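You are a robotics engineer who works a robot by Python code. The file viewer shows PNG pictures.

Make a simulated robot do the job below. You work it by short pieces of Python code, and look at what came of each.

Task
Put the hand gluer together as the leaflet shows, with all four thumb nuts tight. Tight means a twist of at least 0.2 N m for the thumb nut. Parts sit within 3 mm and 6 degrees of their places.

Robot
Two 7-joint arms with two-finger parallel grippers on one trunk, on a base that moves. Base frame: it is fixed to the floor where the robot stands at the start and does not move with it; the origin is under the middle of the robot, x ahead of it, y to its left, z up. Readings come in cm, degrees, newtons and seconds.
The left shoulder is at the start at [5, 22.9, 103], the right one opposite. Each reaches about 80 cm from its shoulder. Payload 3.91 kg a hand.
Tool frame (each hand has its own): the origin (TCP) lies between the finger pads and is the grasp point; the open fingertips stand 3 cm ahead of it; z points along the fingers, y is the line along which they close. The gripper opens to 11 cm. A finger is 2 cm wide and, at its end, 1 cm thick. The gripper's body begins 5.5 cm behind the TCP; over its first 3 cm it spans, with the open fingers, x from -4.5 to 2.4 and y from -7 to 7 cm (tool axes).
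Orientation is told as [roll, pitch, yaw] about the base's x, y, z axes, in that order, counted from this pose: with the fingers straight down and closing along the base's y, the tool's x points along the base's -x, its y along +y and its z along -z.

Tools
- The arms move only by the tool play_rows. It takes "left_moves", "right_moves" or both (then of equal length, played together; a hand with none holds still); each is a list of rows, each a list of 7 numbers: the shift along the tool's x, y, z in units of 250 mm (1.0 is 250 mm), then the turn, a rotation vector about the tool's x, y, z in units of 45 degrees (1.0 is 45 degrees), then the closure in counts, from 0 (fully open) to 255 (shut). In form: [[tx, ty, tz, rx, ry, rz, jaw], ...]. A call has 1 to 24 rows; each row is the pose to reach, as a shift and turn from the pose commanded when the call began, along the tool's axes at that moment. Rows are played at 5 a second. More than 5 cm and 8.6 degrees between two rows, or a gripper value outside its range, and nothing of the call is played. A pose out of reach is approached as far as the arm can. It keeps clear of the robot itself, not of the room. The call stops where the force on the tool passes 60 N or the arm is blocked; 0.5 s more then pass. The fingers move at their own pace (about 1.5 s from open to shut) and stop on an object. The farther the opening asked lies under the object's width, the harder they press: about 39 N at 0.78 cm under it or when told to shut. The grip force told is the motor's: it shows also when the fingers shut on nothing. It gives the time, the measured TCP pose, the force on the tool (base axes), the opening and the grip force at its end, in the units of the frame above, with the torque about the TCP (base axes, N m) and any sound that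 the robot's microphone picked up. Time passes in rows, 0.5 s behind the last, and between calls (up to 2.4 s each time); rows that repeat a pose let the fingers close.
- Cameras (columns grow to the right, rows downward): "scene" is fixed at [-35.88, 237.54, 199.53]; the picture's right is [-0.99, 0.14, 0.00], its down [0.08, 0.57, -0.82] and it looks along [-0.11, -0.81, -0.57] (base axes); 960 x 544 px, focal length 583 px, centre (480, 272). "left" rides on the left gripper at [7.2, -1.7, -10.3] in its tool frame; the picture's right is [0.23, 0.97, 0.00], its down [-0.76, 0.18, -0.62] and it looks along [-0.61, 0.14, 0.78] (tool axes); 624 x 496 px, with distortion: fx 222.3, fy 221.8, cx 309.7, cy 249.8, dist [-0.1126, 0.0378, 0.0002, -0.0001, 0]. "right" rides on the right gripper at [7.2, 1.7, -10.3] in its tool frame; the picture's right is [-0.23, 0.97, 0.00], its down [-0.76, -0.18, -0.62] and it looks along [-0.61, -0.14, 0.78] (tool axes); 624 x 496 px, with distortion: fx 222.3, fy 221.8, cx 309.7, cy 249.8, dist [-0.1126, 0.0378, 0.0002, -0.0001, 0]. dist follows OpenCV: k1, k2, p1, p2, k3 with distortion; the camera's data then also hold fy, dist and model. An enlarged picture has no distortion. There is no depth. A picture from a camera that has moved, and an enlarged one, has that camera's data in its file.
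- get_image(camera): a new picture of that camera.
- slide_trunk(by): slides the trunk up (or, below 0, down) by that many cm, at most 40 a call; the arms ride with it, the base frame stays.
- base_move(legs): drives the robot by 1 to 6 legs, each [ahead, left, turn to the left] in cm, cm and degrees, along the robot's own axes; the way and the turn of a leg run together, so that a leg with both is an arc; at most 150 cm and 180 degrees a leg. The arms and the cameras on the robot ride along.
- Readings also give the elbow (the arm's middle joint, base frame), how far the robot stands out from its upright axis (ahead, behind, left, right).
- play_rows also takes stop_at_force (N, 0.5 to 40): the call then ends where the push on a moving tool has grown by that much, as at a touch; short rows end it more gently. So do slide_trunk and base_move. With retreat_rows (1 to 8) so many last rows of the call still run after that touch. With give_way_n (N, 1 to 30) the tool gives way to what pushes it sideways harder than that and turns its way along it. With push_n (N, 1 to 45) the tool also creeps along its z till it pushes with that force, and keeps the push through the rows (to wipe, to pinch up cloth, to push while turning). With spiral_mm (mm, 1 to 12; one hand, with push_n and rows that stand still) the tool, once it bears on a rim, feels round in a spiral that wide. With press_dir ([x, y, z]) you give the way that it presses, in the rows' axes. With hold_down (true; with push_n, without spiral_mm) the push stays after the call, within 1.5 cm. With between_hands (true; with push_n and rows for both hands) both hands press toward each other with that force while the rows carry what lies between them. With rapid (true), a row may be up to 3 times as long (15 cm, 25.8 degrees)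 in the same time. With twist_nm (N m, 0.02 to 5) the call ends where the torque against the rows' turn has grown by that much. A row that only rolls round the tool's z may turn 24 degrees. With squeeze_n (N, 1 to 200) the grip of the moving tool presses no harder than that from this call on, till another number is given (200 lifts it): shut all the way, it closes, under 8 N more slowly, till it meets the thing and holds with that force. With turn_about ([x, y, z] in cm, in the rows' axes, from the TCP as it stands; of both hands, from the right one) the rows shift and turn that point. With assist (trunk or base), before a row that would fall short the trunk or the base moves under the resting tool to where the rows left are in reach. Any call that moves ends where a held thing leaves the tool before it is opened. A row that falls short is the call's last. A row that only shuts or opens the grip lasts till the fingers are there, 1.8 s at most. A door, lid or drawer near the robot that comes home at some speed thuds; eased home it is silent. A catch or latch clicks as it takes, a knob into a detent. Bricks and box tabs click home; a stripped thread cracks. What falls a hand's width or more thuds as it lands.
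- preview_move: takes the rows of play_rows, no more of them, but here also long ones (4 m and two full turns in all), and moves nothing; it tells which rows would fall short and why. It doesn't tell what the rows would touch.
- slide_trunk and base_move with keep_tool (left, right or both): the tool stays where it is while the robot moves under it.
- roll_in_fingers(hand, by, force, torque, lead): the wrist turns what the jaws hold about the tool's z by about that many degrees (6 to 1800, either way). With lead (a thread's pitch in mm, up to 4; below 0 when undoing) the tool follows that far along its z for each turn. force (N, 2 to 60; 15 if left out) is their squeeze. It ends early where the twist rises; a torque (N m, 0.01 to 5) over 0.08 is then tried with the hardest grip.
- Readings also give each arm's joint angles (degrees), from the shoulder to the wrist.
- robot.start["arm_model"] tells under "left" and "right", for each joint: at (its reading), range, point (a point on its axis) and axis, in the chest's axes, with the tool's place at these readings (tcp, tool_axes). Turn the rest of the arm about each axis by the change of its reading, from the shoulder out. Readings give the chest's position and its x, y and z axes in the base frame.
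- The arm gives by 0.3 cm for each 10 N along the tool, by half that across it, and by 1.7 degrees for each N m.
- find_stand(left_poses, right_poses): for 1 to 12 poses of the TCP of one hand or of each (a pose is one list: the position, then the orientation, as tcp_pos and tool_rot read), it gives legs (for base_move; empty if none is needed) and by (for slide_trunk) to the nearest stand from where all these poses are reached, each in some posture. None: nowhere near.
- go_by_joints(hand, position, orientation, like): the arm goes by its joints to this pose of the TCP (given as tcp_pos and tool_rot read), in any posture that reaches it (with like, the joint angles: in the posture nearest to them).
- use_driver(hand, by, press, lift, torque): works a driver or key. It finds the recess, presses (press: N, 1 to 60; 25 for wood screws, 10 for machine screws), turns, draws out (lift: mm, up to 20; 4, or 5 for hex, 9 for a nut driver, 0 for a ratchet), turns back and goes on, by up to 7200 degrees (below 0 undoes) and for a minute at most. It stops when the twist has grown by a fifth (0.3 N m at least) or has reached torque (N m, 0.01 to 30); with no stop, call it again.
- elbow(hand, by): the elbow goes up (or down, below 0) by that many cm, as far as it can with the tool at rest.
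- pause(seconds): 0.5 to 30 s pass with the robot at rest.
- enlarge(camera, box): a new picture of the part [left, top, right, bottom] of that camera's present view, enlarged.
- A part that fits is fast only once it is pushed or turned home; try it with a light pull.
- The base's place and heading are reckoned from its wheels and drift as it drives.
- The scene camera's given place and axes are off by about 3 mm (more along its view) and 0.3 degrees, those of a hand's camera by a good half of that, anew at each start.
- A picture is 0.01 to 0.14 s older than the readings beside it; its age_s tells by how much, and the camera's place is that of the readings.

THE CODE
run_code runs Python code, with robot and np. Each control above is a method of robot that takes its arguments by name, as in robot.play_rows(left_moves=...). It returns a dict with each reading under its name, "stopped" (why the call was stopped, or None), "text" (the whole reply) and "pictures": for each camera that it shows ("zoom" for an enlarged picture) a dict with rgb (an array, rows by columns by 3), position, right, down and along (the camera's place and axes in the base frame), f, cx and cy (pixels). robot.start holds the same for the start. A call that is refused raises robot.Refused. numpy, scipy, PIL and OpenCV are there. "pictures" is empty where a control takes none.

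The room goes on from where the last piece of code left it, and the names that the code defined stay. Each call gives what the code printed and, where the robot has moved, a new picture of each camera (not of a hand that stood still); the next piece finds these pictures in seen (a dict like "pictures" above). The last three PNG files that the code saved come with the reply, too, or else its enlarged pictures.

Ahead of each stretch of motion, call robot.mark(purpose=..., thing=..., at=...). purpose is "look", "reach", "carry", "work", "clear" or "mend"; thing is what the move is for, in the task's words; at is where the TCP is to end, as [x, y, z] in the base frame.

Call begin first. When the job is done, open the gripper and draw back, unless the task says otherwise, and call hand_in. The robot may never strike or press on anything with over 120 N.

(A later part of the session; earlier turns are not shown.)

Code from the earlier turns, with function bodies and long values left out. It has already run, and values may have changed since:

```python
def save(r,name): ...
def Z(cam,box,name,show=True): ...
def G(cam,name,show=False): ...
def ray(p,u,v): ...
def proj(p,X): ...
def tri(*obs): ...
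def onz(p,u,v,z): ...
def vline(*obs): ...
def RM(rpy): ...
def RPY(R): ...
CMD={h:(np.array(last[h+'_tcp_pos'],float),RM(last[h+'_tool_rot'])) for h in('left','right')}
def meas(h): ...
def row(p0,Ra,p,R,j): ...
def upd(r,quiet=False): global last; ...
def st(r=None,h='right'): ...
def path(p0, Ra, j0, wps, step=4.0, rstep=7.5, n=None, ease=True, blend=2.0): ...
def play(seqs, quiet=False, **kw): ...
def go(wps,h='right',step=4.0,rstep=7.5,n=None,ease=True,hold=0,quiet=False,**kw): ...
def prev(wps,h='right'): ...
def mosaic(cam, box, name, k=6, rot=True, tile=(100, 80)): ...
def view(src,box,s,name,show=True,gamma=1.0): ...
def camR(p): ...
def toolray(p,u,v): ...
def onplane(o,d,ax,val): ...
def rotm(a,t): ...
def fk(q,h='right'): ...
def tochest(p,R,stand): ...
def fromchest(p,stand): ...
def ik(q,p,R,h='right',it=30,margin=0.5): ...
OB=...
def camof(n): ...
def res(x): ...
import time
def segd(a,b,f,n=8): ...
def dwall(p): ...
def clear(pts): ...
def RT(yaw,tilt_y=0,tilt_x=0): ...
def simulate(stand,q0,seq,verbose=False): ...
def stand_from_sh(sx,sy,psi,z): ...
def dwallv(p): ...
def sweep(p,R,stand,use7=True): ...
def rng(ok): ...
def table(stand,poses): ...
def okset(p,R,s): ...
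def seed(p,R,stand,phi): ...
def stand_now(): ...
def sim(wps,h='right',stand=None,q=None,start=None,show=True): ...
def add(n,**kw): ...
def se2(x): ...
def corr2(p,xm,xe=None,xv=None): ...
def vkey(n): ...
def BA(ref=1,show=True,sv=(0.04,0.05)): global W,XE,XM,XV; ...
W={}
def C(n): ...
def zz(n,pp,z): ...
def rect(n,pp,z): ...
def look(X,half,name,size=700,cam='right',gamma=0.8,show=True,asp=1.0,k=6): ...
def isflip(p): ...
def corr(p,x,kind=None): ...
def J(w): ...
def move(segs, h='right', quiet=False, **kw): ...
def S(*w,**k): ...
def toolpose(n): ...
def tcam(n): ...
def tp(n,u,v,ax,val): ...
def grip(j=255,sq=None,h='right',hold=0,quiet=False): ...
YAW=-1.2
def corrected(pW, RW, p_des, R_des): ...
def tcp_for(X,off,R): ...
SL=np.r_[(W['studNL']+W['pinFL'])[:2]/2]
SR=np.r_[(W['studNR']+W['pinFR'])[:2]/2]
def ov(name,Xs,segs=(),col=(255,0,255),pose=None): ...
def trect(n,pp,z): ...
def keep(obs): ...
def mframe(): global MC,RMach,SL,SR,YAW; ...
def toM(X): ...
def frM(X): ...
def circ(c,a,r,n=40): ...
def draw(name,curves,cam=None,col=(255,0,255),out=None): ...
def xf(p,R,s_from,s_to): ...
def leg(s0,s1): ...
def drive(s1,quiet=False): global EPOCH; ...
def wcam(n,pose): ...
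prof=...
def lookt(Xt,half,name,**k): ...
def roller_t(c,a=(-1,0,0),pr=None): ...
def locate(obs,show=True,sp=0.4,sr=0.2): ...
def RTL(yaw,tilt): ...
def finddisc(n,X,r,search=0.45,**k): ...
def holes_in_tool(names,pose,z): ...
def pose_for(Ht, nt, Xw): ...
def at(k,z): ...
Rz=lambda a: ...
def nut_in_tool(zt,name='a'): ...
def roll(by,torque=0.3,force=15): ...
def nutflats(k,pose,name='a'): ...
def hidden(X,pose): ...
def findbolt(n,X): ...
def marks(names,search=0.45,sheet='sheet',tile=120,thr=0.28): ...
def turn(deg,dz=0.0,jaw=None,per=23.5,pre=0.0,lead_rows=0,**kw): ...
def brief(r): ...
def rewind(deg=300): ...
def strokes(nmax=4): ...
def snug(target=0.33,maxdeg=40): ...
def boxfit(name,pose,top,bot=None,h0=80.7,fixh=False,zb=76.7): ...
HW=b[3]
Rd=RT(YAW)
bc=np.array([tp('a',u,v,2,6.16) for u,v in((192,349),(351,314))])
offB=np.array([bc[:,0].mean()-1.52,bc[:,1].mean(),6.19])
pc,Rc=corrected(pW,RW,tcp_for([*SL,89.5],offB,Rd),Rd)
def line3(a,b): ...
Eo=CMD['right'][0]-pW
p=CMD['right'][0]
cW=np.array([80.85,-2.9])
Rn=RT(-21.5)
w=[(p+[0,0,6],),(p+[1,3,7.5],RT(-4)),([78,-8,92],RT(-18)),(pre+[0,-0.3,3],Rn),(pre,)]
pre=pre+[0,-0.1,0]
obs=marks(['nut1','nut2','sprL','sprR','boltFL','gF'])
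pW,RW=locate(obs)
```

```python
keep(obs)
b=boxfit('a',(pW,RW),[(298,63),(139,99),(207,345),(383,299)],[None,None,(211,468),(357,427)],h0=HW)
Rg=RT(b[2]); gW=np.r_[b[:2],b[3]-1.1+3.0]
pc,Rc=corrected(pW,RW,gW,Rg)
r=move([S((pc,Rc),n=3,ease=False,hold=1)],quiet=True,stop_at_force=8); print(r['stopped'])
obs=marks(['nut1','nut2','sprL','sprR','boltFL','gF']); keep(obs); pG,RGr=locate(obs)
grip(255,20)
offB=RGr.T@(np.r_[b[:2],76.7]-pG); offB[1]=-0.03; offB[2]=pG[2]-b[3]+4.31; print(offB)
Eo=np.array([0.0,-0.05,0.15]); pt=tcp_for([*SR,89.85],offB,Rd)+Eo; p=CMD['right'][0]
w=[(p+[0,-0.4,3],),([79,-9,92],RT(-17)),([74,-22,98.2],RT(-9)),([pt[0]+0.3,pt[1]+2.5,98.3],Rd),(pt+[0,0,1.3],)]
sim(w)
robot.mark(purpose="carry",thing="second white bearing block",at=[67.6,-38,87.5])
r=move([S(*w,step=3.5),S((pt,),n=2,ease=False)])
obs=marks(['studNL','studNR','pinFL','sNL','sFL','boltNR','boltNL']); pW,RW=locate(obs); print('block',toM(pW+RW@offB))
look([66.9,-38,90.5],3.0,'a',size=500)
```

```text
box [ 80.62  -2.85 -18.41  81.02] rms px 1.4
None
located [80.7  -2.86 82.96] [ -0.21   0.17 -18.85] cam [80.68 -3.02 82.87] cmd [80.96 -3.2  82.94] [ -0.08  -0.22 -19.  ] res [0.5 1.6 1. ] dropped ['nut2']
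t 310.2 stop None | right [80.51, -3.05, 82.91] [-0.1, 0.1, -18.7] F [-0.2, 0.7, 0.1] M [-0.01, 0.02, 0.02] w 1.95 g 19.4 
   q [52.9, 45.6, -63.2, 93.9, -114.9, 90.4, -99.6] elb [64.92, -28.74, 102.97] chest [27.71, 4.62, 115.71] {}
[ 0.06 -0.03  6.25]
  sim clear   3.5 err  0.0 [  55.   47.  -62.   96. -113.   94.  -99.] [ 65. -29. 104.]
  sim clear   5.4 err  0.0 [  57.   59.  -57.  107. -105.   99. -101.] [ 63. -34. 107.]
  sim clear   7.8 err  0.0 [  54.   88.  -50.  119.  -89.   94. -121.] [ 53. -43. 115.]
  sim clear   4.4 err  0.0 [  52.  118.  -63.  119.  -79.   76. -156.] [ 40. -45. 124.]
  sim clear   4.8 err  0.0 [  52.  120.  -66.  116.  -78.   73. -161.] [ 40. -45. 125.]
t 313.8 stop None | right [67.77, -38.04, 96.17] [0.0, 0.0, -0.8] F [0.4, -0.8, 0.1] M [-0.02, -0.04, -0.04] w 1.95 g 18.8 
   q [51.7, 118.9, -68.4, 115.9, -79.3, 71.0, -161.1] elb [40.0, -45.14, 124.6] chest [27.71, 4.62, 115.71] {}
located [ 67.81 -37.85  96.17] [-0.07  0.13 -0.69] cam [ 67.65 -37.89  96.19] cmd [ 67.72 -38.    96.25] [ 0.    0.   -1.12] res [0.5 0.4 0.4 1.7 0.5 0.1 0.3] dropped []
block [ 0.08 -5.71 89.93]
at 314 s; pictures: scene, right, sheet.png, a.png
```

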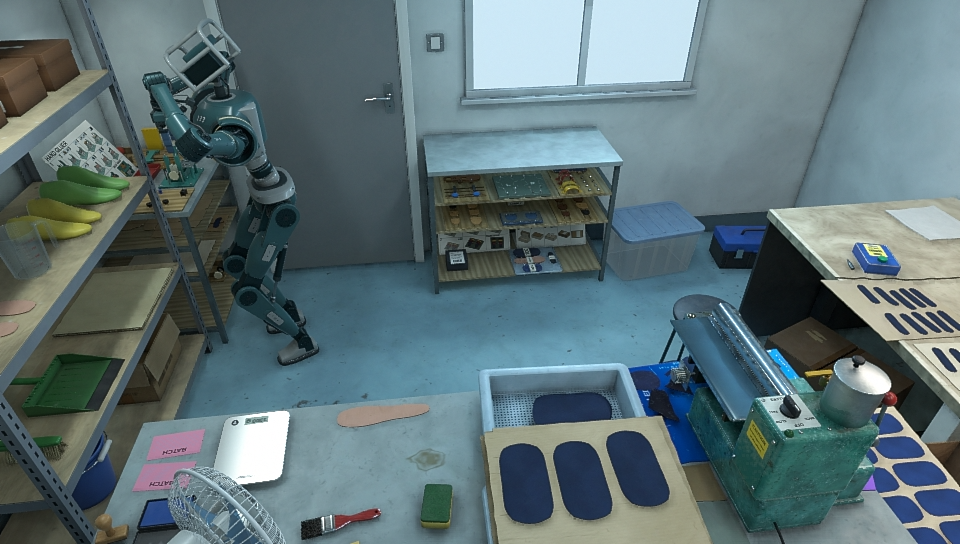

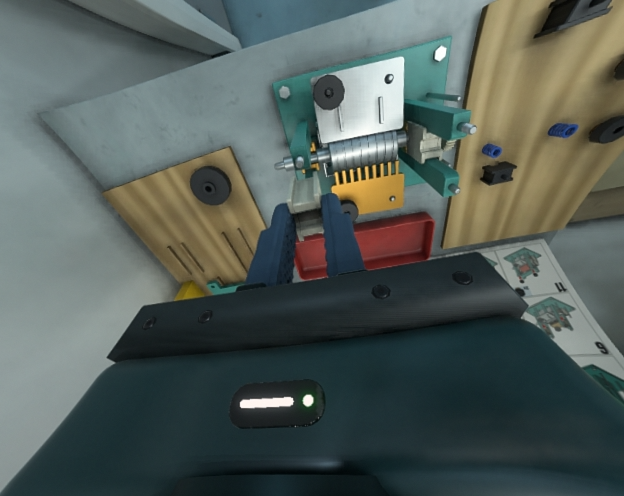

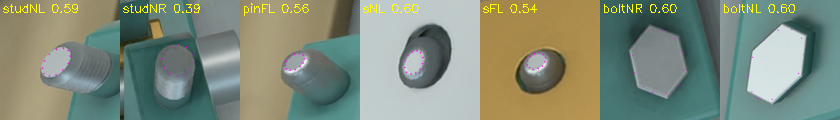

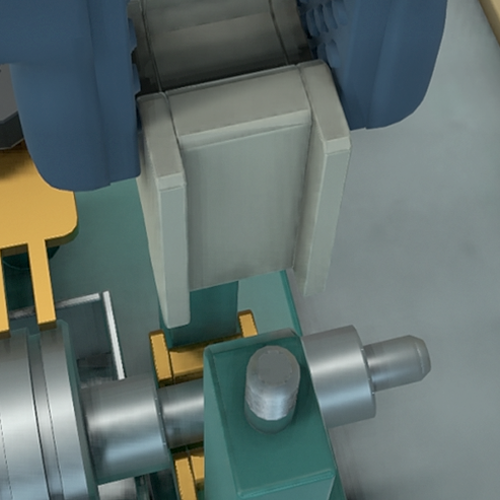

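```python
q=wcam('a',(pW,RW)); print('shaft',toM([onz(q,u,v,81.35) for u,v in((352,325),(374,417),(410,335),(421,381),(429,357))]))
bc=np.array([tp('a',u,v,2,6.22) for u,v in((167,329),(325,292))]); print(bc)
offB=np.array([bc[:,0].mean()-1.52,(bc[:,1].mean()-0.02)/2,6.25]); print(offB,toM(pW+RW@offB))
pc,Rc=corrected(pW,RW,tcp_for([*SR,89.5],offB,Rd),Rd)
r=move([S((pc,Rc),n=1,hold=1),S((pc+[0,0,-0.8],),n=2,ease=False),S((pc+[0,0,-7.0],),step=1.0,ease=False),S((pc+[0,0,-8.45],),step=0.3,ease=False)],stop_at_force=7)
obs=marks(['studNL','studNR','pinFL','sNL','sFL','boltNR','boltNL']); pW,RW=locate(obs); print('block',toM(pW+RW@offB))
look(frM([0,5.8,83]),4.5,'a',size=600,k=4)
```

```text
shaft [[ 0.91 -8.46 81.35]
 [-0.72 -8.38 81.35]
 [ 0.5  -9.44 81.35]
 [-0.32 -9.38 81.35]
 [ 0.05 -9.66 81.35]]
[[ 1.43  0.94  6.22]
 [ 1.42 -1.03  6.22]]
[-0.09 -0.03  6.25] [ 0.23 -5.71 89.92]
t 318.6 stop None | right [67.42, -38.06, 87.29] [0.1, 0.0, -1.2] F [-0.3, 0.8, 5.0] M [0.1, 0.02, -0.01] w 1.95 g 18.9 
   q [46.9, 112.3, -79.4, 113.2, -86.7, 56.5, -157.8] elb [43.41, -45.34, 122.63] chest [27.68, 4.66, 115.72] {}
located [ 67.58 -37.94  87.41] [ 0.07  0.01 -1.12] cam [ 67.47 -37.95  87.43] cmd [ 67.47 -38.09  87.37] [ 0.07 -0.13 -1.56] res [0.3 0.6 1.5 0.8 0.7 0.3] dropped []
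block [ 0.02 -5.79 81.16]
at 319 s; pictures: scene, right, sheet.png, a.png
```

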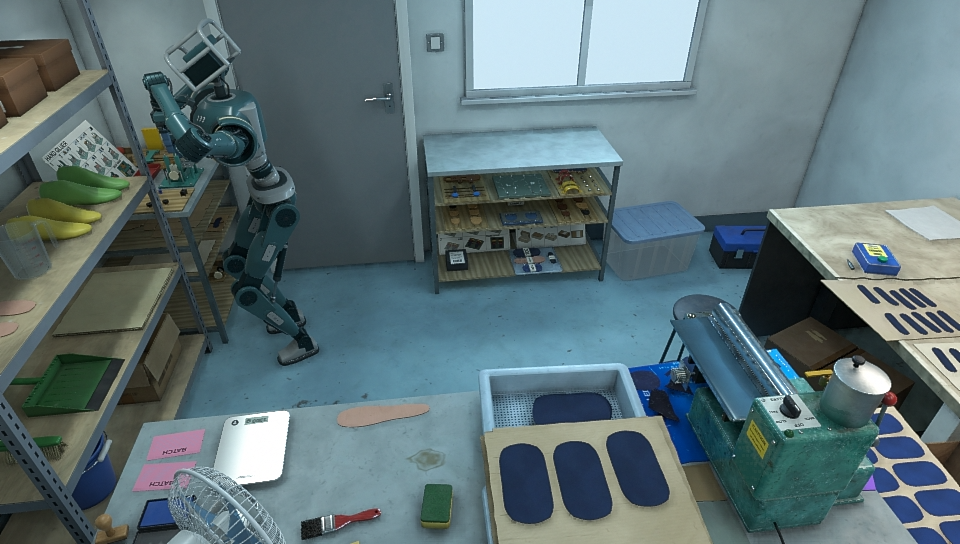

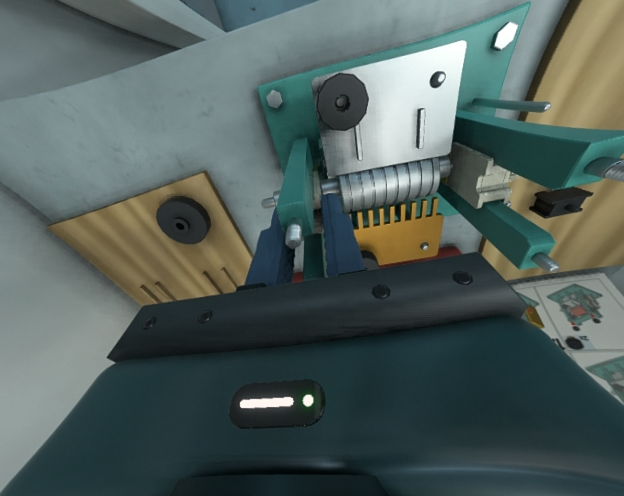

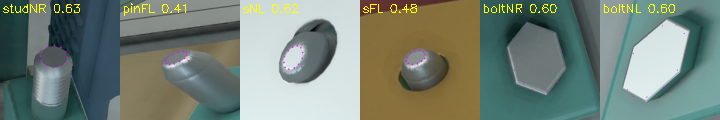

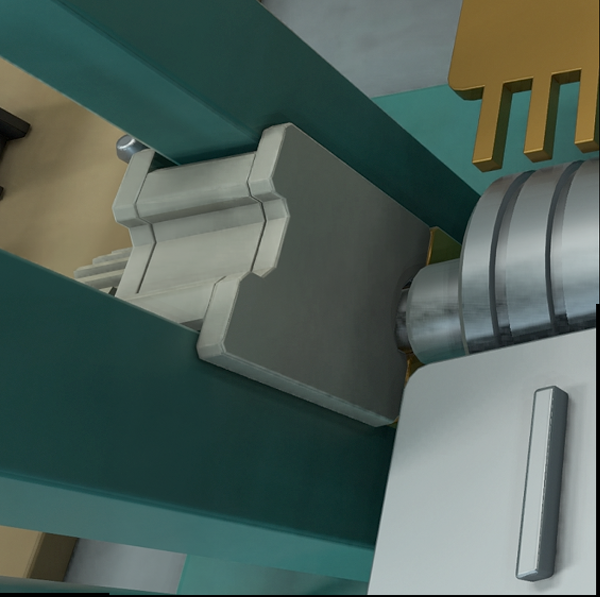

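```python
sA=stand_now(); sB=(26.0,-14.0,30,sA[3]); print(sA,leg(sA,sB))
RR0=np.array([104.25,-57.63,79.8]); Rr=RT(-88.8,-40); gR=RR0+[0,0.7,0]-2.4*Rr[:,2]
Rp=RT(-88.8,-33); preB=gR+[-1.2,0,6.0]; pA,RA=xf(preB,Rp,sB,sA); print(gR,pA,RPY(RA))
p=CMD['right'][0]
wA=[(p+[0,0,6.3],None,J(3.2)),(p+[2,-2,8],RT(-12,-3),J(3.2)),([81,-46,94.5],RT(-60,-18),J(5.1)),(pA,RA)]
q=sim(wA)
for t in (0.33,0.66,1):
    s=tuple(np.array(sA)*(1-t)+np.array(sB)*t); w_=fromchest(fk(q)[3],s); print(round(clear(w_),1),w_[3])
q=sim([(gR,Rr),(gR+[0,0,4],),(gR+[-3.5,0,15],RT(-88.8,-24))],stand=sB,q=q,start=(preB,Rp))
for t in (0.33,0.66,1):
    s=tuple(np.array(sB)*(1-t)+np.array(sA)*t); w_=fromchest(fk(q)[3],s); print(round(clear(w_),1),w_[3],fromchest(fk(q)[0],s))
```

```text
(27.68, 4.66, np.float64(19.54205462974187), 115.72) [-9.356814823474298, -16.261739536767596, 10.45794537025813]
[102.71 -56.93  81.64] [ 94.14 -51.26  87.64] [ 32.99  -0.65 -99.45]
  sim clear   4.6 err  0.0 [  50.  118.  -72.  116.  -81.   66. -160.] [ 41. -45. 124.]
  sim clear   4.7 err  0.0 [  51.  118.  -70.  111.  -79.   67. -154.] [ 41. -45. 124.]
  sim clear   4.4 err  0.0 [  51.  105.  -68.   88.  -80.   56. -117.] [ 46. -45. 120.]
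  sim clear   4.7 err  0.0 [ 52.  80. -68.  50. -84.  41. -93.] [ 56. -42. 112.]
8.9 [ 58.27 -45.9  111.69]
8.1 [ 60.33 -50.1  111.69]
7.3 [ 62.33 -54.27 111.69]
  sim clear   7.9 err  0.0 [  43.   73.  -67.   42.  -74.   26. -102.] [ 63. -52. 108.]
  sim clear   7.6 err  0.0 [ 48.  78. -69.  49. -80.  29. -95.] [ 62. -54. 111.]
  sim clear   6.3 err  0.0 [ 65.  84. -64.  55. -93.  66. -90.] [ 61. -55. 114.]
6.8 [ 59.46 -51.23 114.35] [ 97.04 -55.1   96.64]
7.5 [ 57.34 -46.97 114.35] [ 94.63 -53.1   96.64]
9.7 [ 55.04 -42.41 114.35] [ 91.88 -50.84  96.64]
at 319 s; pictures: none, as the robot has not moved
```

```python
robot.mark(purpose="reach",thing="red pressure roller",at=list(gR))
r=move([S(jaw=J(3.2)),S(*wA,step=3.8,rstep=8.3)])
if not r['stopped']:
    r=drive(sB); print(CMD['right'][0],RPY(CMD['right'][1]))
    obs=marks(['brFL','brFR','brNL','brNR'],search=0.8); pW,RW=locate(obs,sp=0.6,sr=0.3)
    look(RR0+[0,1.5,0],8.5,'a',size=800,k=4); axR=np.array([0.0214,-1,0])
    draw('a',[circ(RR0+axR*(s-9.08),axR,r_) for s,r_ in prof[:-2]],wcam('a',(pW,RW)))
```

```text
t 322.9 stop None | right [94.21, -51.14, 87.63] [33.1, -0.5, -99.3] F [-0.1, 0.5, 0.2] M [0.02, -0.01, -0.01] w 5.14 g 0.1 
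   q [48.7, 79.3, -63.5, 50.6, -85.2, 41.5, -92.9] elb [55.61, -41.56, 111.37] chest [27.7, 4.62, 115.71] {}
t 325.0 stop None | right [101.07, -57.38, 87.62] [33.0, -0.6, -89.0] F [-0.3, -0.4, -0.5] M [-0.01, -0.01, -0.02] w 5.14 g 0.0 
   q [48.6, 79.4, -63.5, 50.8, -85.3, 41.4, -92.9] elb [61.94, -54.61, 111.53] chest [25.91, -14.07, 115.71] {}
base [ 25.91 -14.07  29.58 115.71] [25.58, -14.33, 29.8]
[101.07 -57.52  87.64] [ 32.99  -0.65 -89.42]
located [101.38 -56.72  87.7 ] [ 33.12  -0.54 -88.92] cam [101.1  -57.28  87.66] cmd [101.07 -57.52  87.64] [ 32.99  -0.65 -89.42] res [0.2 0.9 0.4] dropped []
at 325 s; pictures: scene, right, left, sheet.png, a.png
```

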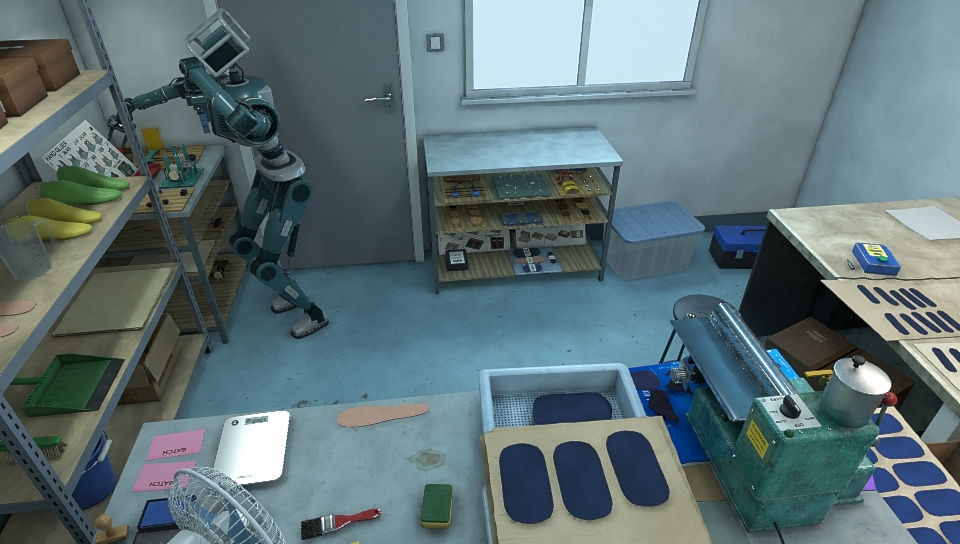

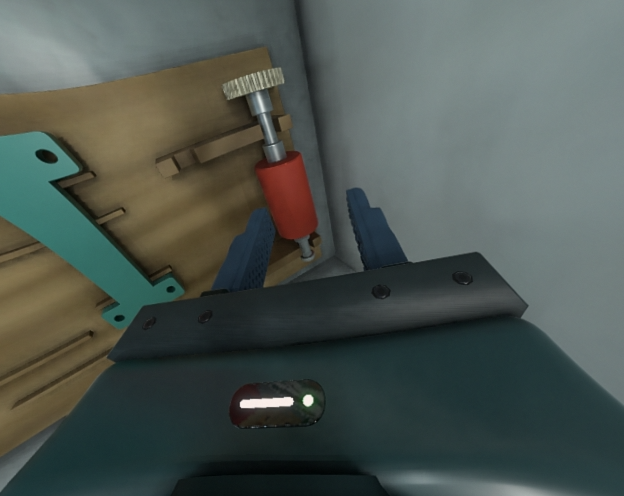

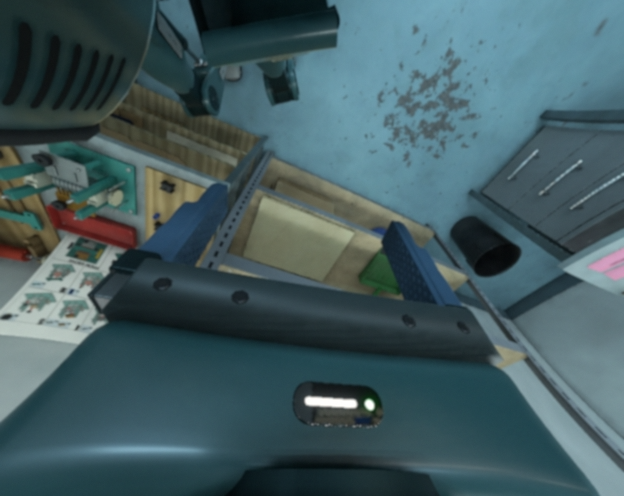

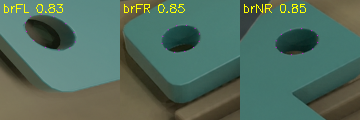

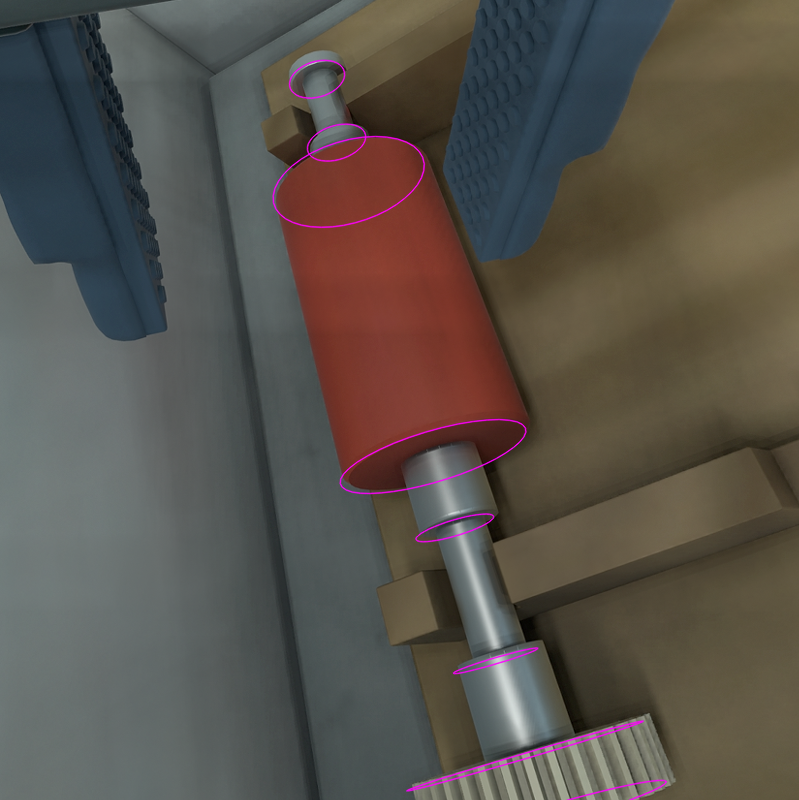

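```python
RR0=np.array([104.2,-57.71,79.77]); gR=RR0+[0,0.7,0]-2.4*Rr[:,2]
pc,Rc=corrected(pW,RW,gR,Rr); print(pc)
r=move([S((pc-3.0*Rr[:,2],Rc),step=2.0,rstep=4),S((pc,),step=0.8,ease=False)],stop_at_force=8)
lookt([2.5,0,2.4],6.5,'a',size=600,k=4); draw('a',roller_t([-0.7,0,2.4],pr=prof[:-2]),tcam('a'))
```

```text
[102.35 -57.81  81.54]
t 328.2 stop None | right [102.29, -57.73, 81.64] [39.7, -0.8, -89.1] F [0.1, -0.3, -0.1] M [0.01, 0.01, -0.03] w 5.14 g 0.1 
   q [41.1, 71.9, -62.5, 41.0, -75.8, 27.6, -103.2] elb [62.84, -52.9, 107.7] chest [25.77, -14.08, 115.67] {}
at 328 s; pictures: scene, right, a.png
```

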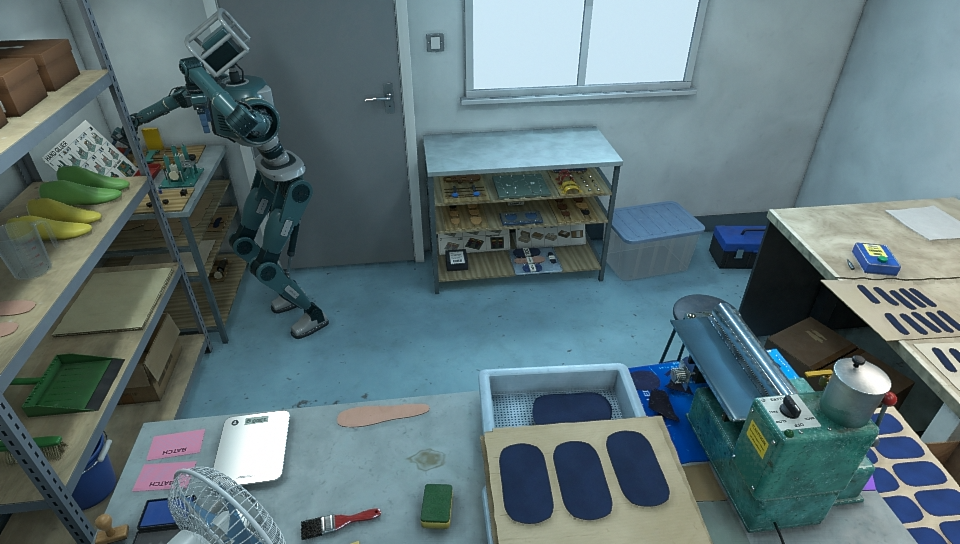

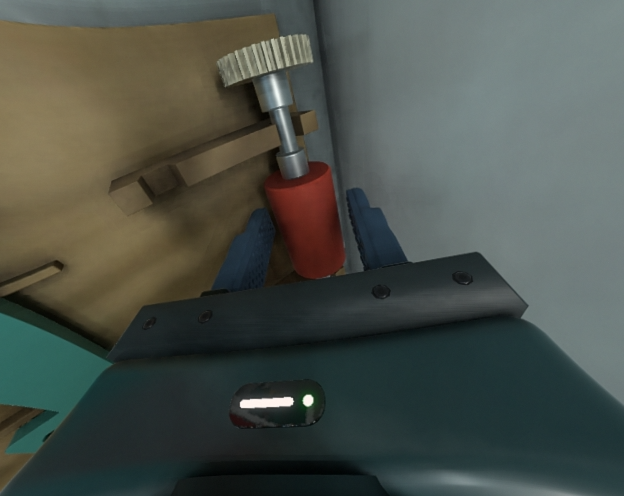

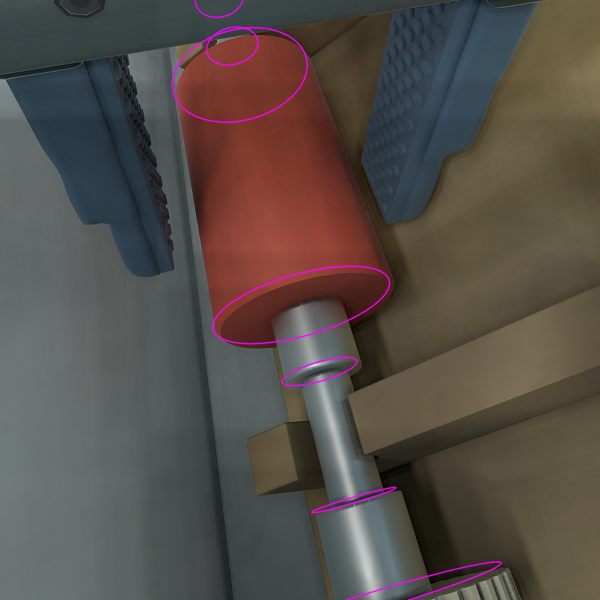

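```python
grip(255,200)
robot.mark(purpose="carry",thing="red pressure roller",at=[67.8,-31.5,88])
p=CMD['right'][0]
r=move([S((p+[0,0,2],),step=1.0,ease=False),S((p+[0,0,4.5],),(p+[-3.5,0,15],RT(-89.3,-24)),step=3.0)])
if not r['stopped'] and r['right_width']>3:
    r=drive((27.9,4.5,19.5,116))
    offR=np.array([-0.62,0,2.4]); Rt=RT(YAW-90); pt=tcp_for([*MC,92.5],offR,Rt)+[-0.2,-0.4,0]
    w=[([80,-40,97.7],RT(YAW-90,-8)),([pt[0]+1,pt[1]-0.3,97.2],Rt),(pt,)]
    q=sim(w)
    if not r['stopped']:
        r=move([S(*w,step=3.5)])
        obs=marks(['sNL','sFL','studNL','pinFL','gF','boltFL'],search=0.8); pW,RW=locate(obs,sp=0.6,sr=0.3); print('roller',toM(pW+RW@offR))
        lookt([2.5,0,2.4],6.5,'a',size=700,k=4); draw('a',roller_t(offR,pr=prof[:-2]),tcam('a'))
```

```text
t 329.1 stop None | right [102.25, -57.77, 81.6] [39.7, -1.0, -89.1] F [0.2, 0.3, 0.2] M [-0.02, 0.0, -0.01] w 3.91 g 38.7 
   q [40.9, 72.0, -62.5, 41.2, -75.7, 27.2, -103.2] elb [63.05, -52.64, 107.45] chest [25.77, -14.08, 115.67] {}
t 331.2 stop None | right [98.69, -57.72, 96.49] [23.9, -0.1, -89.0] F [0.6, -0.3, -2.9] M [0.03, 0.06, 0.01] w 3.91 g 38.4 
   q [60.0, 83.4, -57.6, 54.6, -93.9, 66.3, -91.1] elb [60.86, -55.61, 113.83] chest [25.8, -14.1, 115.67] {}
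t 333.3 stop None | right [92.08, -50.82, 96.53] [23.9, -0.1, -99.1] F [0.5, -0.1, -2.4] M [0.02, 0.03, 0.0] w 3.91 g 38.4 
   q [59.9, 83.3, -57.6, 54.6, -93.8, 66.2, -91.2] elb [55.12, -42.64, 114.11] chest [27.92, 4.54, 115.68] {}
base [ 27.92   4.54  19.59 115.68] [28.36, 4.62, 19.8]
  sim clear   4.6 err  0.0 [ 56. 101. -61.  94. -86.  77. -75.] [ 48. -45. 119.]
  sim clear   4.1 err  0.0 [ 55. 113. -64. 122. -82.  78. -58.] [ 42. -46. 122.]
  sim clear   4.2 err  0.0 [ 54. 114. -68. 124. -85.  73. -57.] [ 42. -46. 123.]
t 335.9 stop None | right [67.28, -31.48, 94.96] [0.0, 0.3, -90.7] F [-0.2, 0.3, -2.4] M [-0.01, -0.02, 0.02] w 3.91 g 38.3 
   q [54.0, 114.0, -68.3, 124.9, -84.8, 72.5, -56.7] elb [42.22, -45.4, 122.63] chest [27.9, 4.8, 115.83] {}
located [ 67.57 -31.37  94.98] [ -0.12   0.29 -90.65] cam [ 67.33 -31.53  95.03] cmd [ 67.58 -31.96  94.9 ] [  0.     0.   -91.12] res [0.2 0.4 0.3 0.3 0.7 0.6] dropped []
roller [-0.22  0.2  92.58]
at 336 s; pictures: scene, right, left, sheet.png, a.png
```

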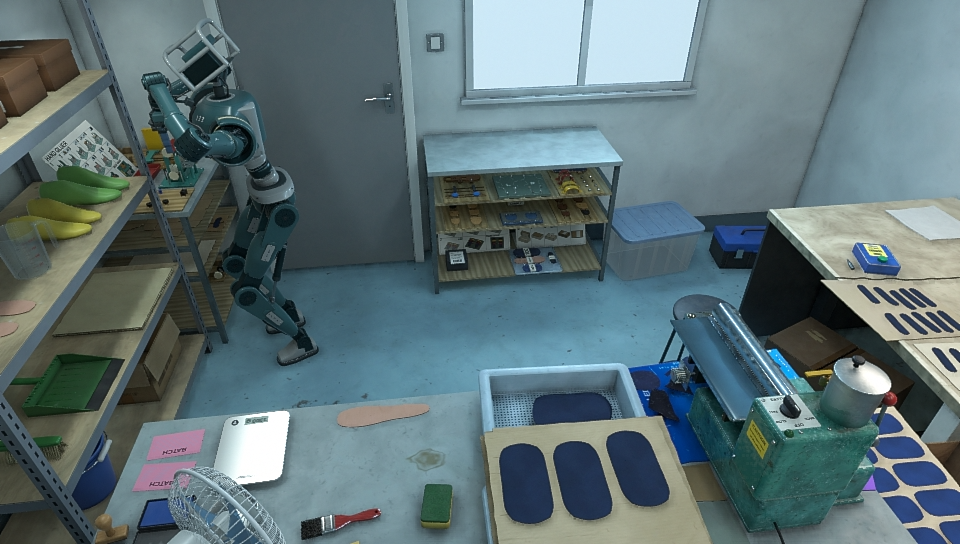

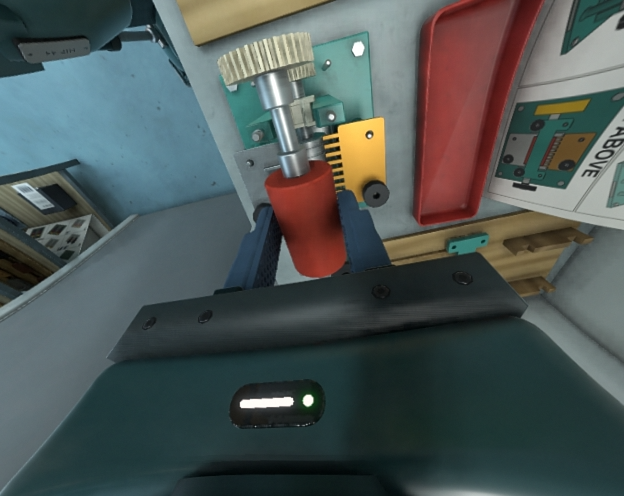

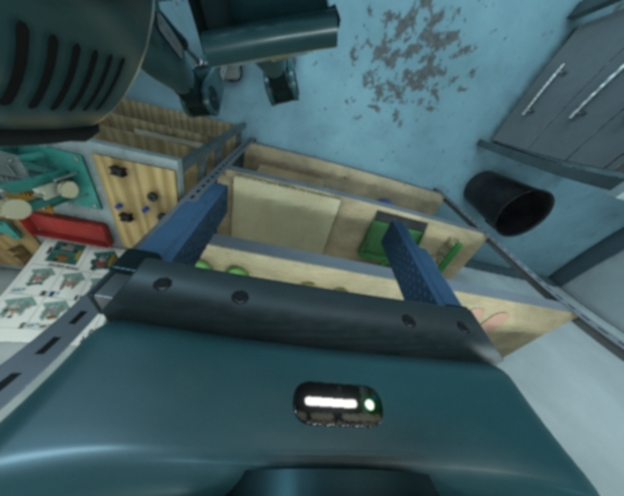

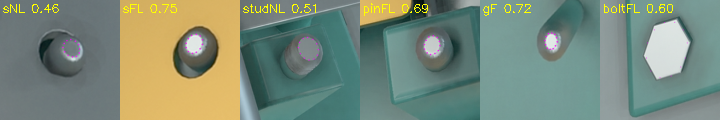

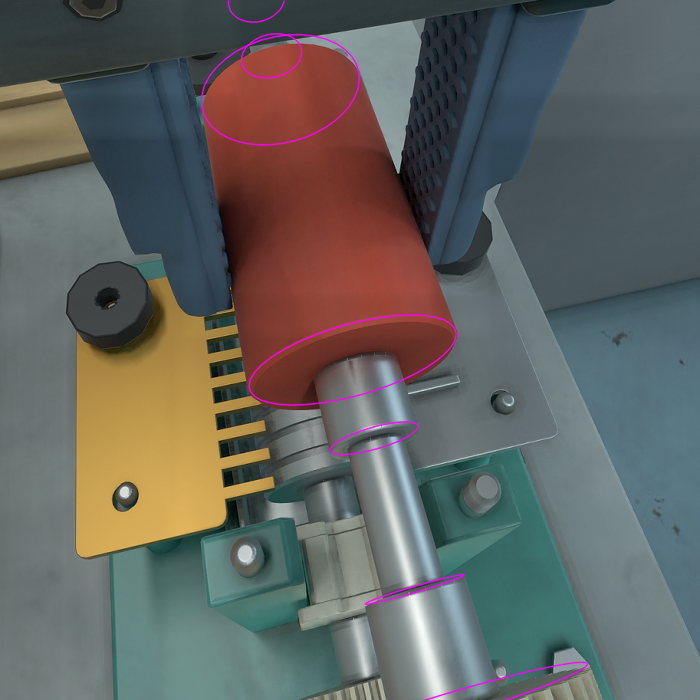

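```python
offR=np.array([-0.55,0,2.5])
pc,Rc=corrected(pW,RW,tcp_for([*MC,87.0],offR,Rt),Rt)
r=move([S((pc+[0,0,4.0],Rc),(pc,Rc),step=1.4)])
obs=marks(['sNL','sFL','studNL','pinFL','gF','boltFL']); pW,RW=locate(obs); print('roller',toM(pW+RW@offR))
look(frM([0,5.8,86.2]),2.6,'a',size=600)
```

```text
t 337.3 stop None | right [67.57, -31.92, 89.35] [-0.2, -0.3, -91.4] F [0.2, -0.4, -3.0] M [-0.05, 0.0, 0.01] w 3.91 g 38.7 
   q [49.7, 110.1, -74.9, 122.6, -91.5, 63.8, -54.3] elb [44.01, -45.39, 122.13] chest [27.89, 4.81, 115.83] {}
located [ 67.72 -31.84  89.51] [ -0.17  -0.18 -91.24] cam [ 67.65 -31.93  89.56] cmd [ 67.79 -32.21  89.42] [  0.12  -0.29 -91.6 ] res [0.1 0.5 0.6 0.2 0.6 0.5] dropped []
roller [-0.07 -0.22 87.01]
at 337 s; pictures: scene, right, sheet.png, a.png
```

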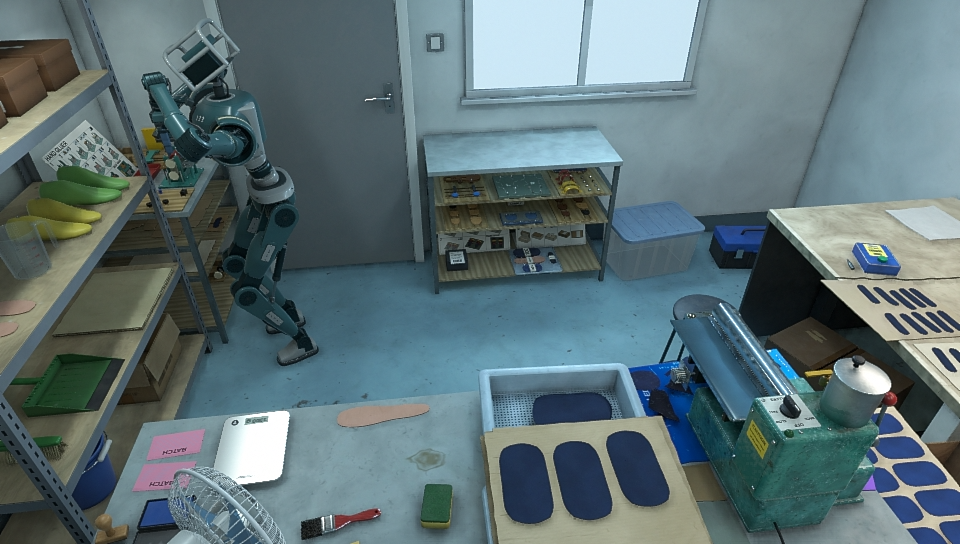

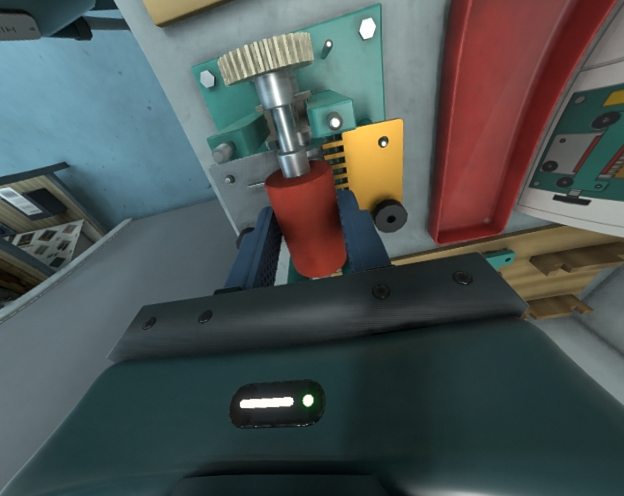

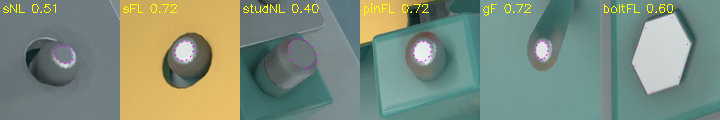

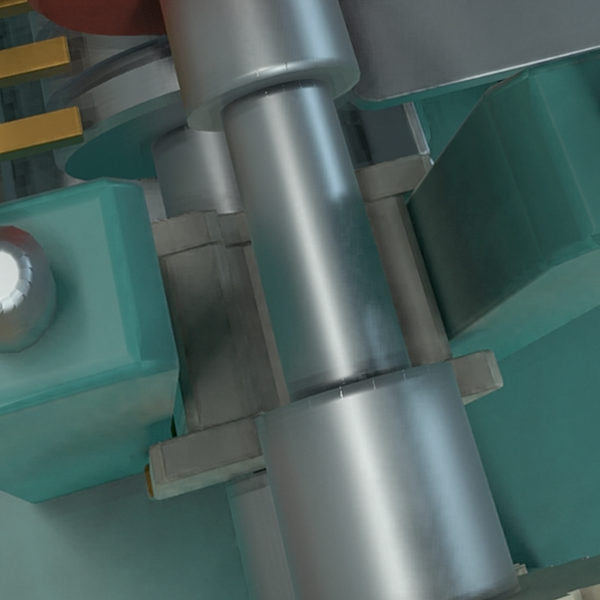

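```python
q=wcam('a',(pW,RW))
wb=toM([onz(q,u,v,85.58) for u,v in ((165,485),(492,390),(420,155),(212,212))]); cl=toM([onz(q,u,v,87.0) for u,v in ((258,417),(452,363),(187,122),(360,72))]); print(wb,cl)
d=np.array([-cl[:,0].mean(),wb[:,1].mean()-cl[:,1].mean(),0]); print(d)
p=CMD['right'][0]+d
r=move([S((p+[0,0,-0.3],),n=1,hold=1),S((p+[0,0,-1.8],),step=0.2,ease=False)],stop_at_force=7)
obs=marks(['sNL','sFL','studNL','pinFL','gF','boltFL']); pW,RW=locate(obs); print('roller',toM(pW+RW@offR))
look(frM([0,5.8,85.6]),2.6,'a',size=500)
```

```text
[[ 1.48  6.85 85.58]
 [-1.45  6.86 85.58]
 [-1.49  4.94 85.58]
 [ 0.58  4.96 85.58]] [[ 0.7   6.65 87.  ]
 [-0.89  6.66 87.  ]
 [ 0.73  4.46 87.  ]
 [-0.88  4.41 87.  ]]
[0.09 0.36 0.  ]
t 339.8 stop stopped in row 10 (right hand): the force on the tool changed by as much as was asked; the commanded pose now lies on the row's line, as far along as the tool got | right [67.67, -31.5, 88.29] [0.0, -0.7, -91.5] F [0.1, 0.6, -2.3] M [-0.01, 0.0, -0.02] w 3.91 g 38.7 
   q [48.5, 108.3, -75.5, 122.3, -93.8, 62.7, -52.2] elb [45.09, -45.03, 121.49] chest [27.89, 4.81, 115.82] {}
located [ 67.88 -31.45  88.33] [ -0.11  -0.63 -91.43] cam [ 67.68 -31.49  88.43] cmd [ 67.67 -31.5   88.29] [ -0.   -0.7 -91.5] res [0.5 0.6 0.1 0.3 0.6 0.5] dropped []
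roller [ 0.08  0.16 85.84]
at 340 s; pictures: scene, right, sheet.png, a.png
```

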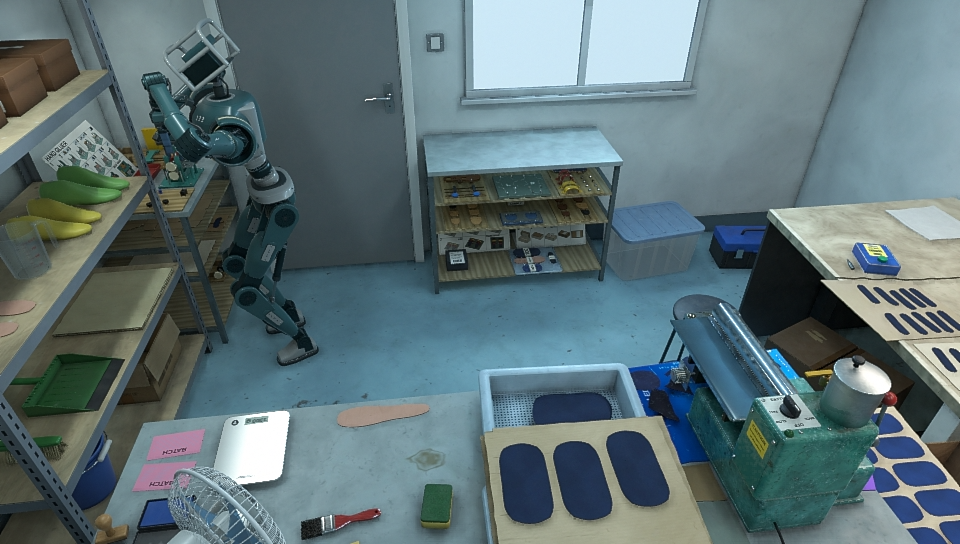

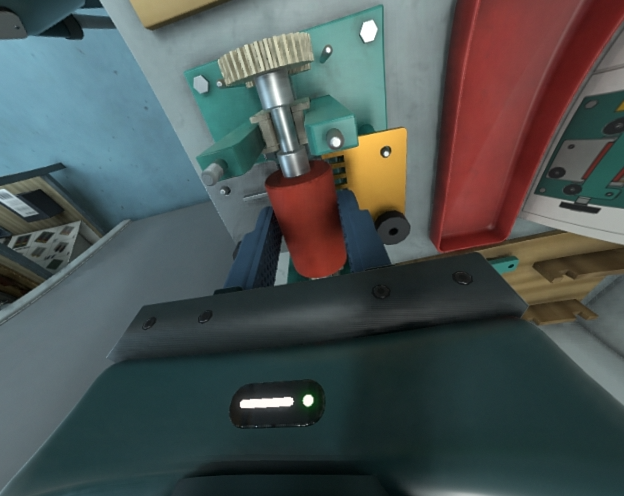

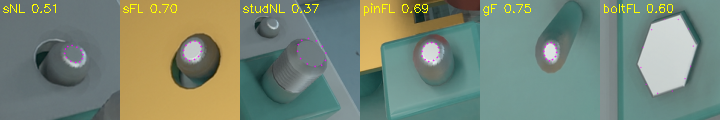

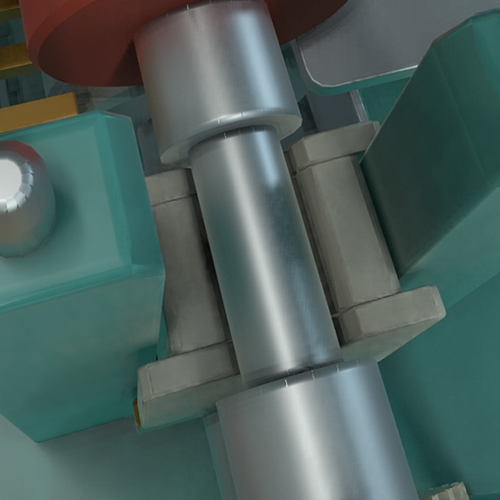

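```python
Eo=CMD['right'][0]-pW; Eo=np.array([Eo[0]+0.1,Eo[1],0.05]); p=CMD['right'][0]
cK=np.array([76.05,-13.67]); Rn=RT(-87.5); pre=np.r_[cK,83.8]+Eo
w=[(p+[0,0,5.5],RT(-91),J(4.9)),(p+[2,3,7.2],None,J(4.9)),([74.5,-19,93],Rn,J(2.9)),(pre+[0,-0.3,3],),(pre,)]
sim(w)
robot.mark(purpose="reach",thing="black bearing block",at=[76.05,-13.67,81.1])
r=move([S(jaw=J(4.9)),S(*w,step=3.5)])
obs=marks(['nut1','nut2','sprL','sprR','boltFL','gF']); keep(obs); pW,RW=locate(obs)
look([*cK,78.3],2.7,'a',size=550,gamma=0.5)
```

```text
sim clear   4.5 err  0.0 [ 52. 113. -69. 124. -86.  70. -56.] [ 43. -45. 123.]
  sim clear   4.5 err  0.0 [ 53. 107. -62. 124. -86.  77. -50.] [ 46. -45. 121.]
  sim clear   5.2 err  0.0 [ 52.  83. -57. 118. -96.  88. -38.] [ 55. -42. 113.]
  sim clear  11.6 err  0.0 [  49.   70.  -62.  113. -106.   86.  -33.] [ 59. -39. 109.]
  sim clear  13.7 err  0.0 [  47.   69.  -63.  111. -109.   82.  -33.] [ 59. -38. 108.]
t 342.8 stop None | right [75.88, -13.66, 84.05] [0.2, 0.3, -87.5] F [-0.2, -0.2, 0.3] M [0.03, 0.0, 0.01] w 2.9 g 0.2 
   q [47.3, 68.8, -63.9, 111.0, -108.6, 81.6, -32.9] elb [59.42, -38.63, 107.81] chest [27.98, 4.63, 115.97] {}
located [ 76.1  -13.49  84.33] [  0.2    0.47 -87.2 ] cam [ 75.89 -13.68  84.12] cmd [ 75.94 -13.72  83.85] [  0.    0.  -87.5] res [1.6 2.4] dropped []
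at 343 s; pictures: scene, right, sheet.png, a.png
```

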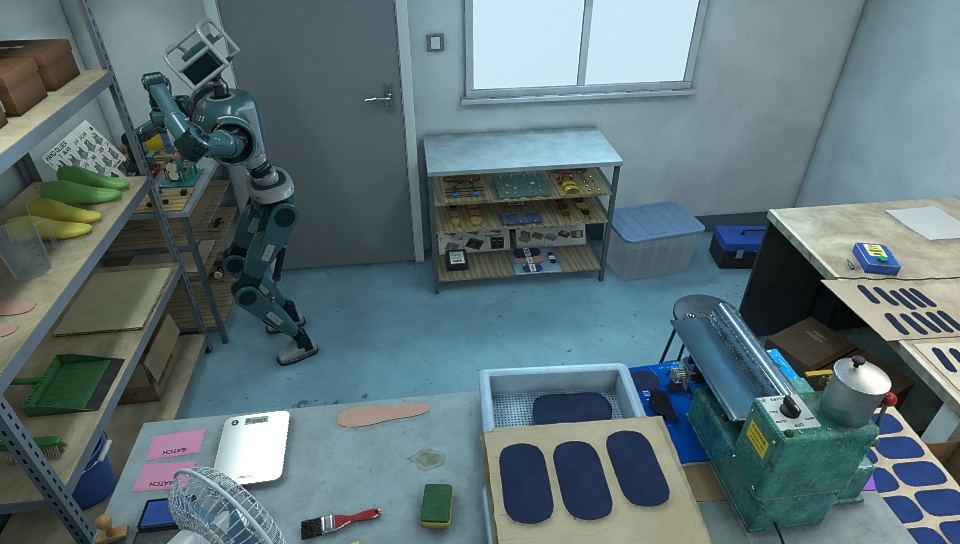

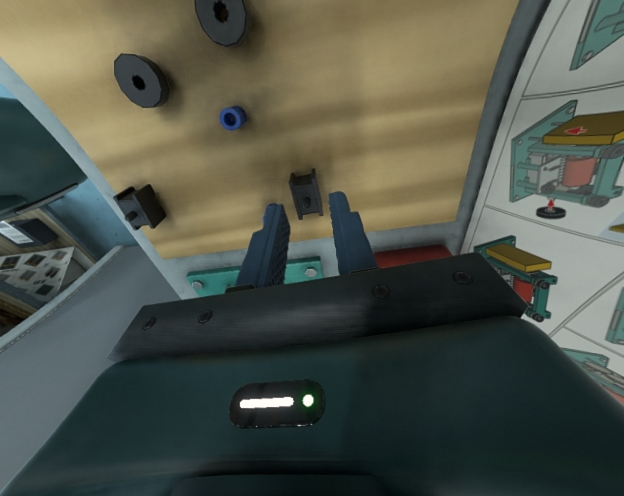

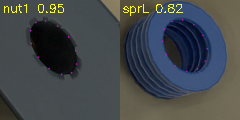

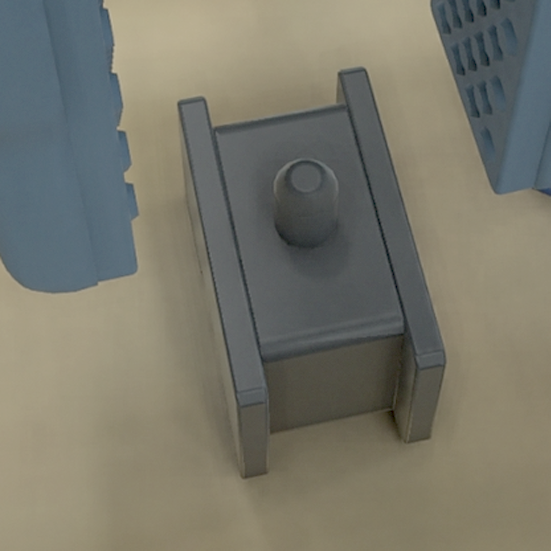

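```python
for k in('sprL','sprR'): OB[k]=[o for o in OB[k] if o[0] not in('m2','pl1')]
t0=time.time(); BA(sv=(0.08,0.12)); mframe(); print(time.time()-t0,W['sprL'],W['sprR'],W['nut1'],W['nut2'],MC,YAW)
pW,RW=locate(obs)
b=boxfit('a',(pW,RW),[(365,67),(177,100),(237,397),(446,356)],[None,None,(242,479),(430,438)],h0=78.9)
```

```text
mountR [ 0.14 -0.07 -0.02  0.11  0.01  0.38] +- [0.06 0.06 0.07 0.04 0.1  0.13] epochs {0: array([-0.11, -0.05, -0.27]), 3: array([0.07, 0.13, 0.28]), 5: array([ 0.03,  0.15, -0.07])} rms 0.54
 outlier pr3 trFL [-1.49 -2.39]
 outlier r3 guardTNL [ 2.6  -1.05]
 outlier v1_sNL sNL [-2.65  5.07]
52.47444987297058 [72.1  -7.39 78.58] [ 72.62 -15.04  78.61] [67.44 -4.39 78.54] [73.49 -2.65 78.58] [ 67.76 -32.17] -1.14052646302525
located [ 75.95 -13.54  84.1 ] [  0.24   0.44 -87.51] cam [ 75.89 -13.68  84.12] cmd [ 75.94 -13.72  83.85] [  0.    0.  -87.5] res [0.2 0.2] dropped []
box [ 75.81 -13.64 -88.58  79.06] rms px 1.4
at 343 s; pictures: none, as the robot has not moved
```

```python
HK=b[3]; Rg=RT(b[2]); gW=np.r_[b[:2],HK-0.85+3.0]
pc,Rc=corrected(pW,RW,gW,Rg)
r=move([S((pc,Rc),n=3,ease=False,hold=1)],quiet=True)
obs=marks(['nut1','nut2','sprL','boltFL','boltNL']); pG,RGr=locate(obs)
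grip(255,20)
offB=RGr.T@(np.r_[b[:2],76.7]-pG); offB[1]=-0.02; print(offB)
Eo=np.array([-0.15,-0.2,0.0]); pt=tcp_for([*SR,89.85],offB,Rd)+Eo; p=CMD['right'][0]
w=[(p+[0,0,3],),([75,-17,91],RT(-65)),([72,-27,96.3],RT(-28)),([pt[0]+0.3,pt[1]+2.0,96.5],RT(-4)),(pt+[0,0,1.3],Rd)]
sim(w)
robot.mark(purpose="carry",thing="black bearing block",at=[67.6,-38,90.1])
r=move([S(*w,step=3.5,rstep=8.3),S((pt,),n=2,ease=False)])
obs=marks(['studNL','studNR','pinFL','pinFR','sNL','sFL','boltNR','boltNL']); pW,RW=locate(obs); print('block',toM(pW+RW@offB))
look([66.9,-38,90.3],3.0,'a',size=550,gamma=0.55)
```

```text
located [ 75.74 -13.68  81.23] [ -0.24   0.18 -88.39] cam [ 75.77 -13.77  81.29] cmd [ 75.79 -13.83  80.96] [ -0.24  -0.44 -88.57] res [0.2 0.3] dropped []
t 344.8 stop None | right [75.63, -13.95, 81.14] [-0.2, 0.1, -88.4] F [0.5, -1.1, 0.5] M [-0.01, -0.01, -0.02] w 1.89 g 18.3 
   q [44.7, 67.4, -65.3, 108.5, -111.0, 78.5, -32.6] elb [58.92, -38.06, 106.74] chest [27.98, 4.63, 115.97] {}
[ 0.03 -0.02  4.53]
  sim clear  13.7 err  0.0 [  47.   68.  -64.  111. -109.   83.  -31.] [ 59. -38. 108.]
  sim clear  11.9 err  0.0 [  52.   78.  -60.  117. -100.   87.  -58.] [ 57. -41. 112.]
  sim clear   4.8 err  0.0 [  53.  100.  -59.  121.  -87.   82. -111.] [ 48. -45. 119.]
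  sim clear   4.3 err  0.0 [  54.  118.  -69.  119.  -81.   73. -154.] [ 40. -45. 124.]
  sim clear   4.6 err  0.0 [  55.  119.  -72.  116.  -81.   71. -161.] [ 40. -45. 124.]
t 348.2 stop None | right [67.57, -38.39, 94.37] [0.4, 0.0, -1.3] F [-0.8, -0.2, 0.1] M [-0.02, 0.01, 0.04] w 1.85 g 18.2 
   q [54.8, 118.0, -73.9, 115.5, -81.5, 69.2, -160.9] elb [40.32, -45.32, 123.77] chest [27.95, 4.72, 115.93] {}
located [ 67.76 -38.15  94.4 ] [ 0.43  0.11 -1.17] cam [ 67.64 -38.29  94.41] cmd [ 67.52 -38.14  94.38] [ 0.    0.   -1.12] res [0.2 0.4 0.5 1.3 0.4 0.8 0.4] dropped ['pinFR']
block [ 0.08 -5.96 89.87]
at 348 s; pictures: scene, right, sheet.png, a.png
```

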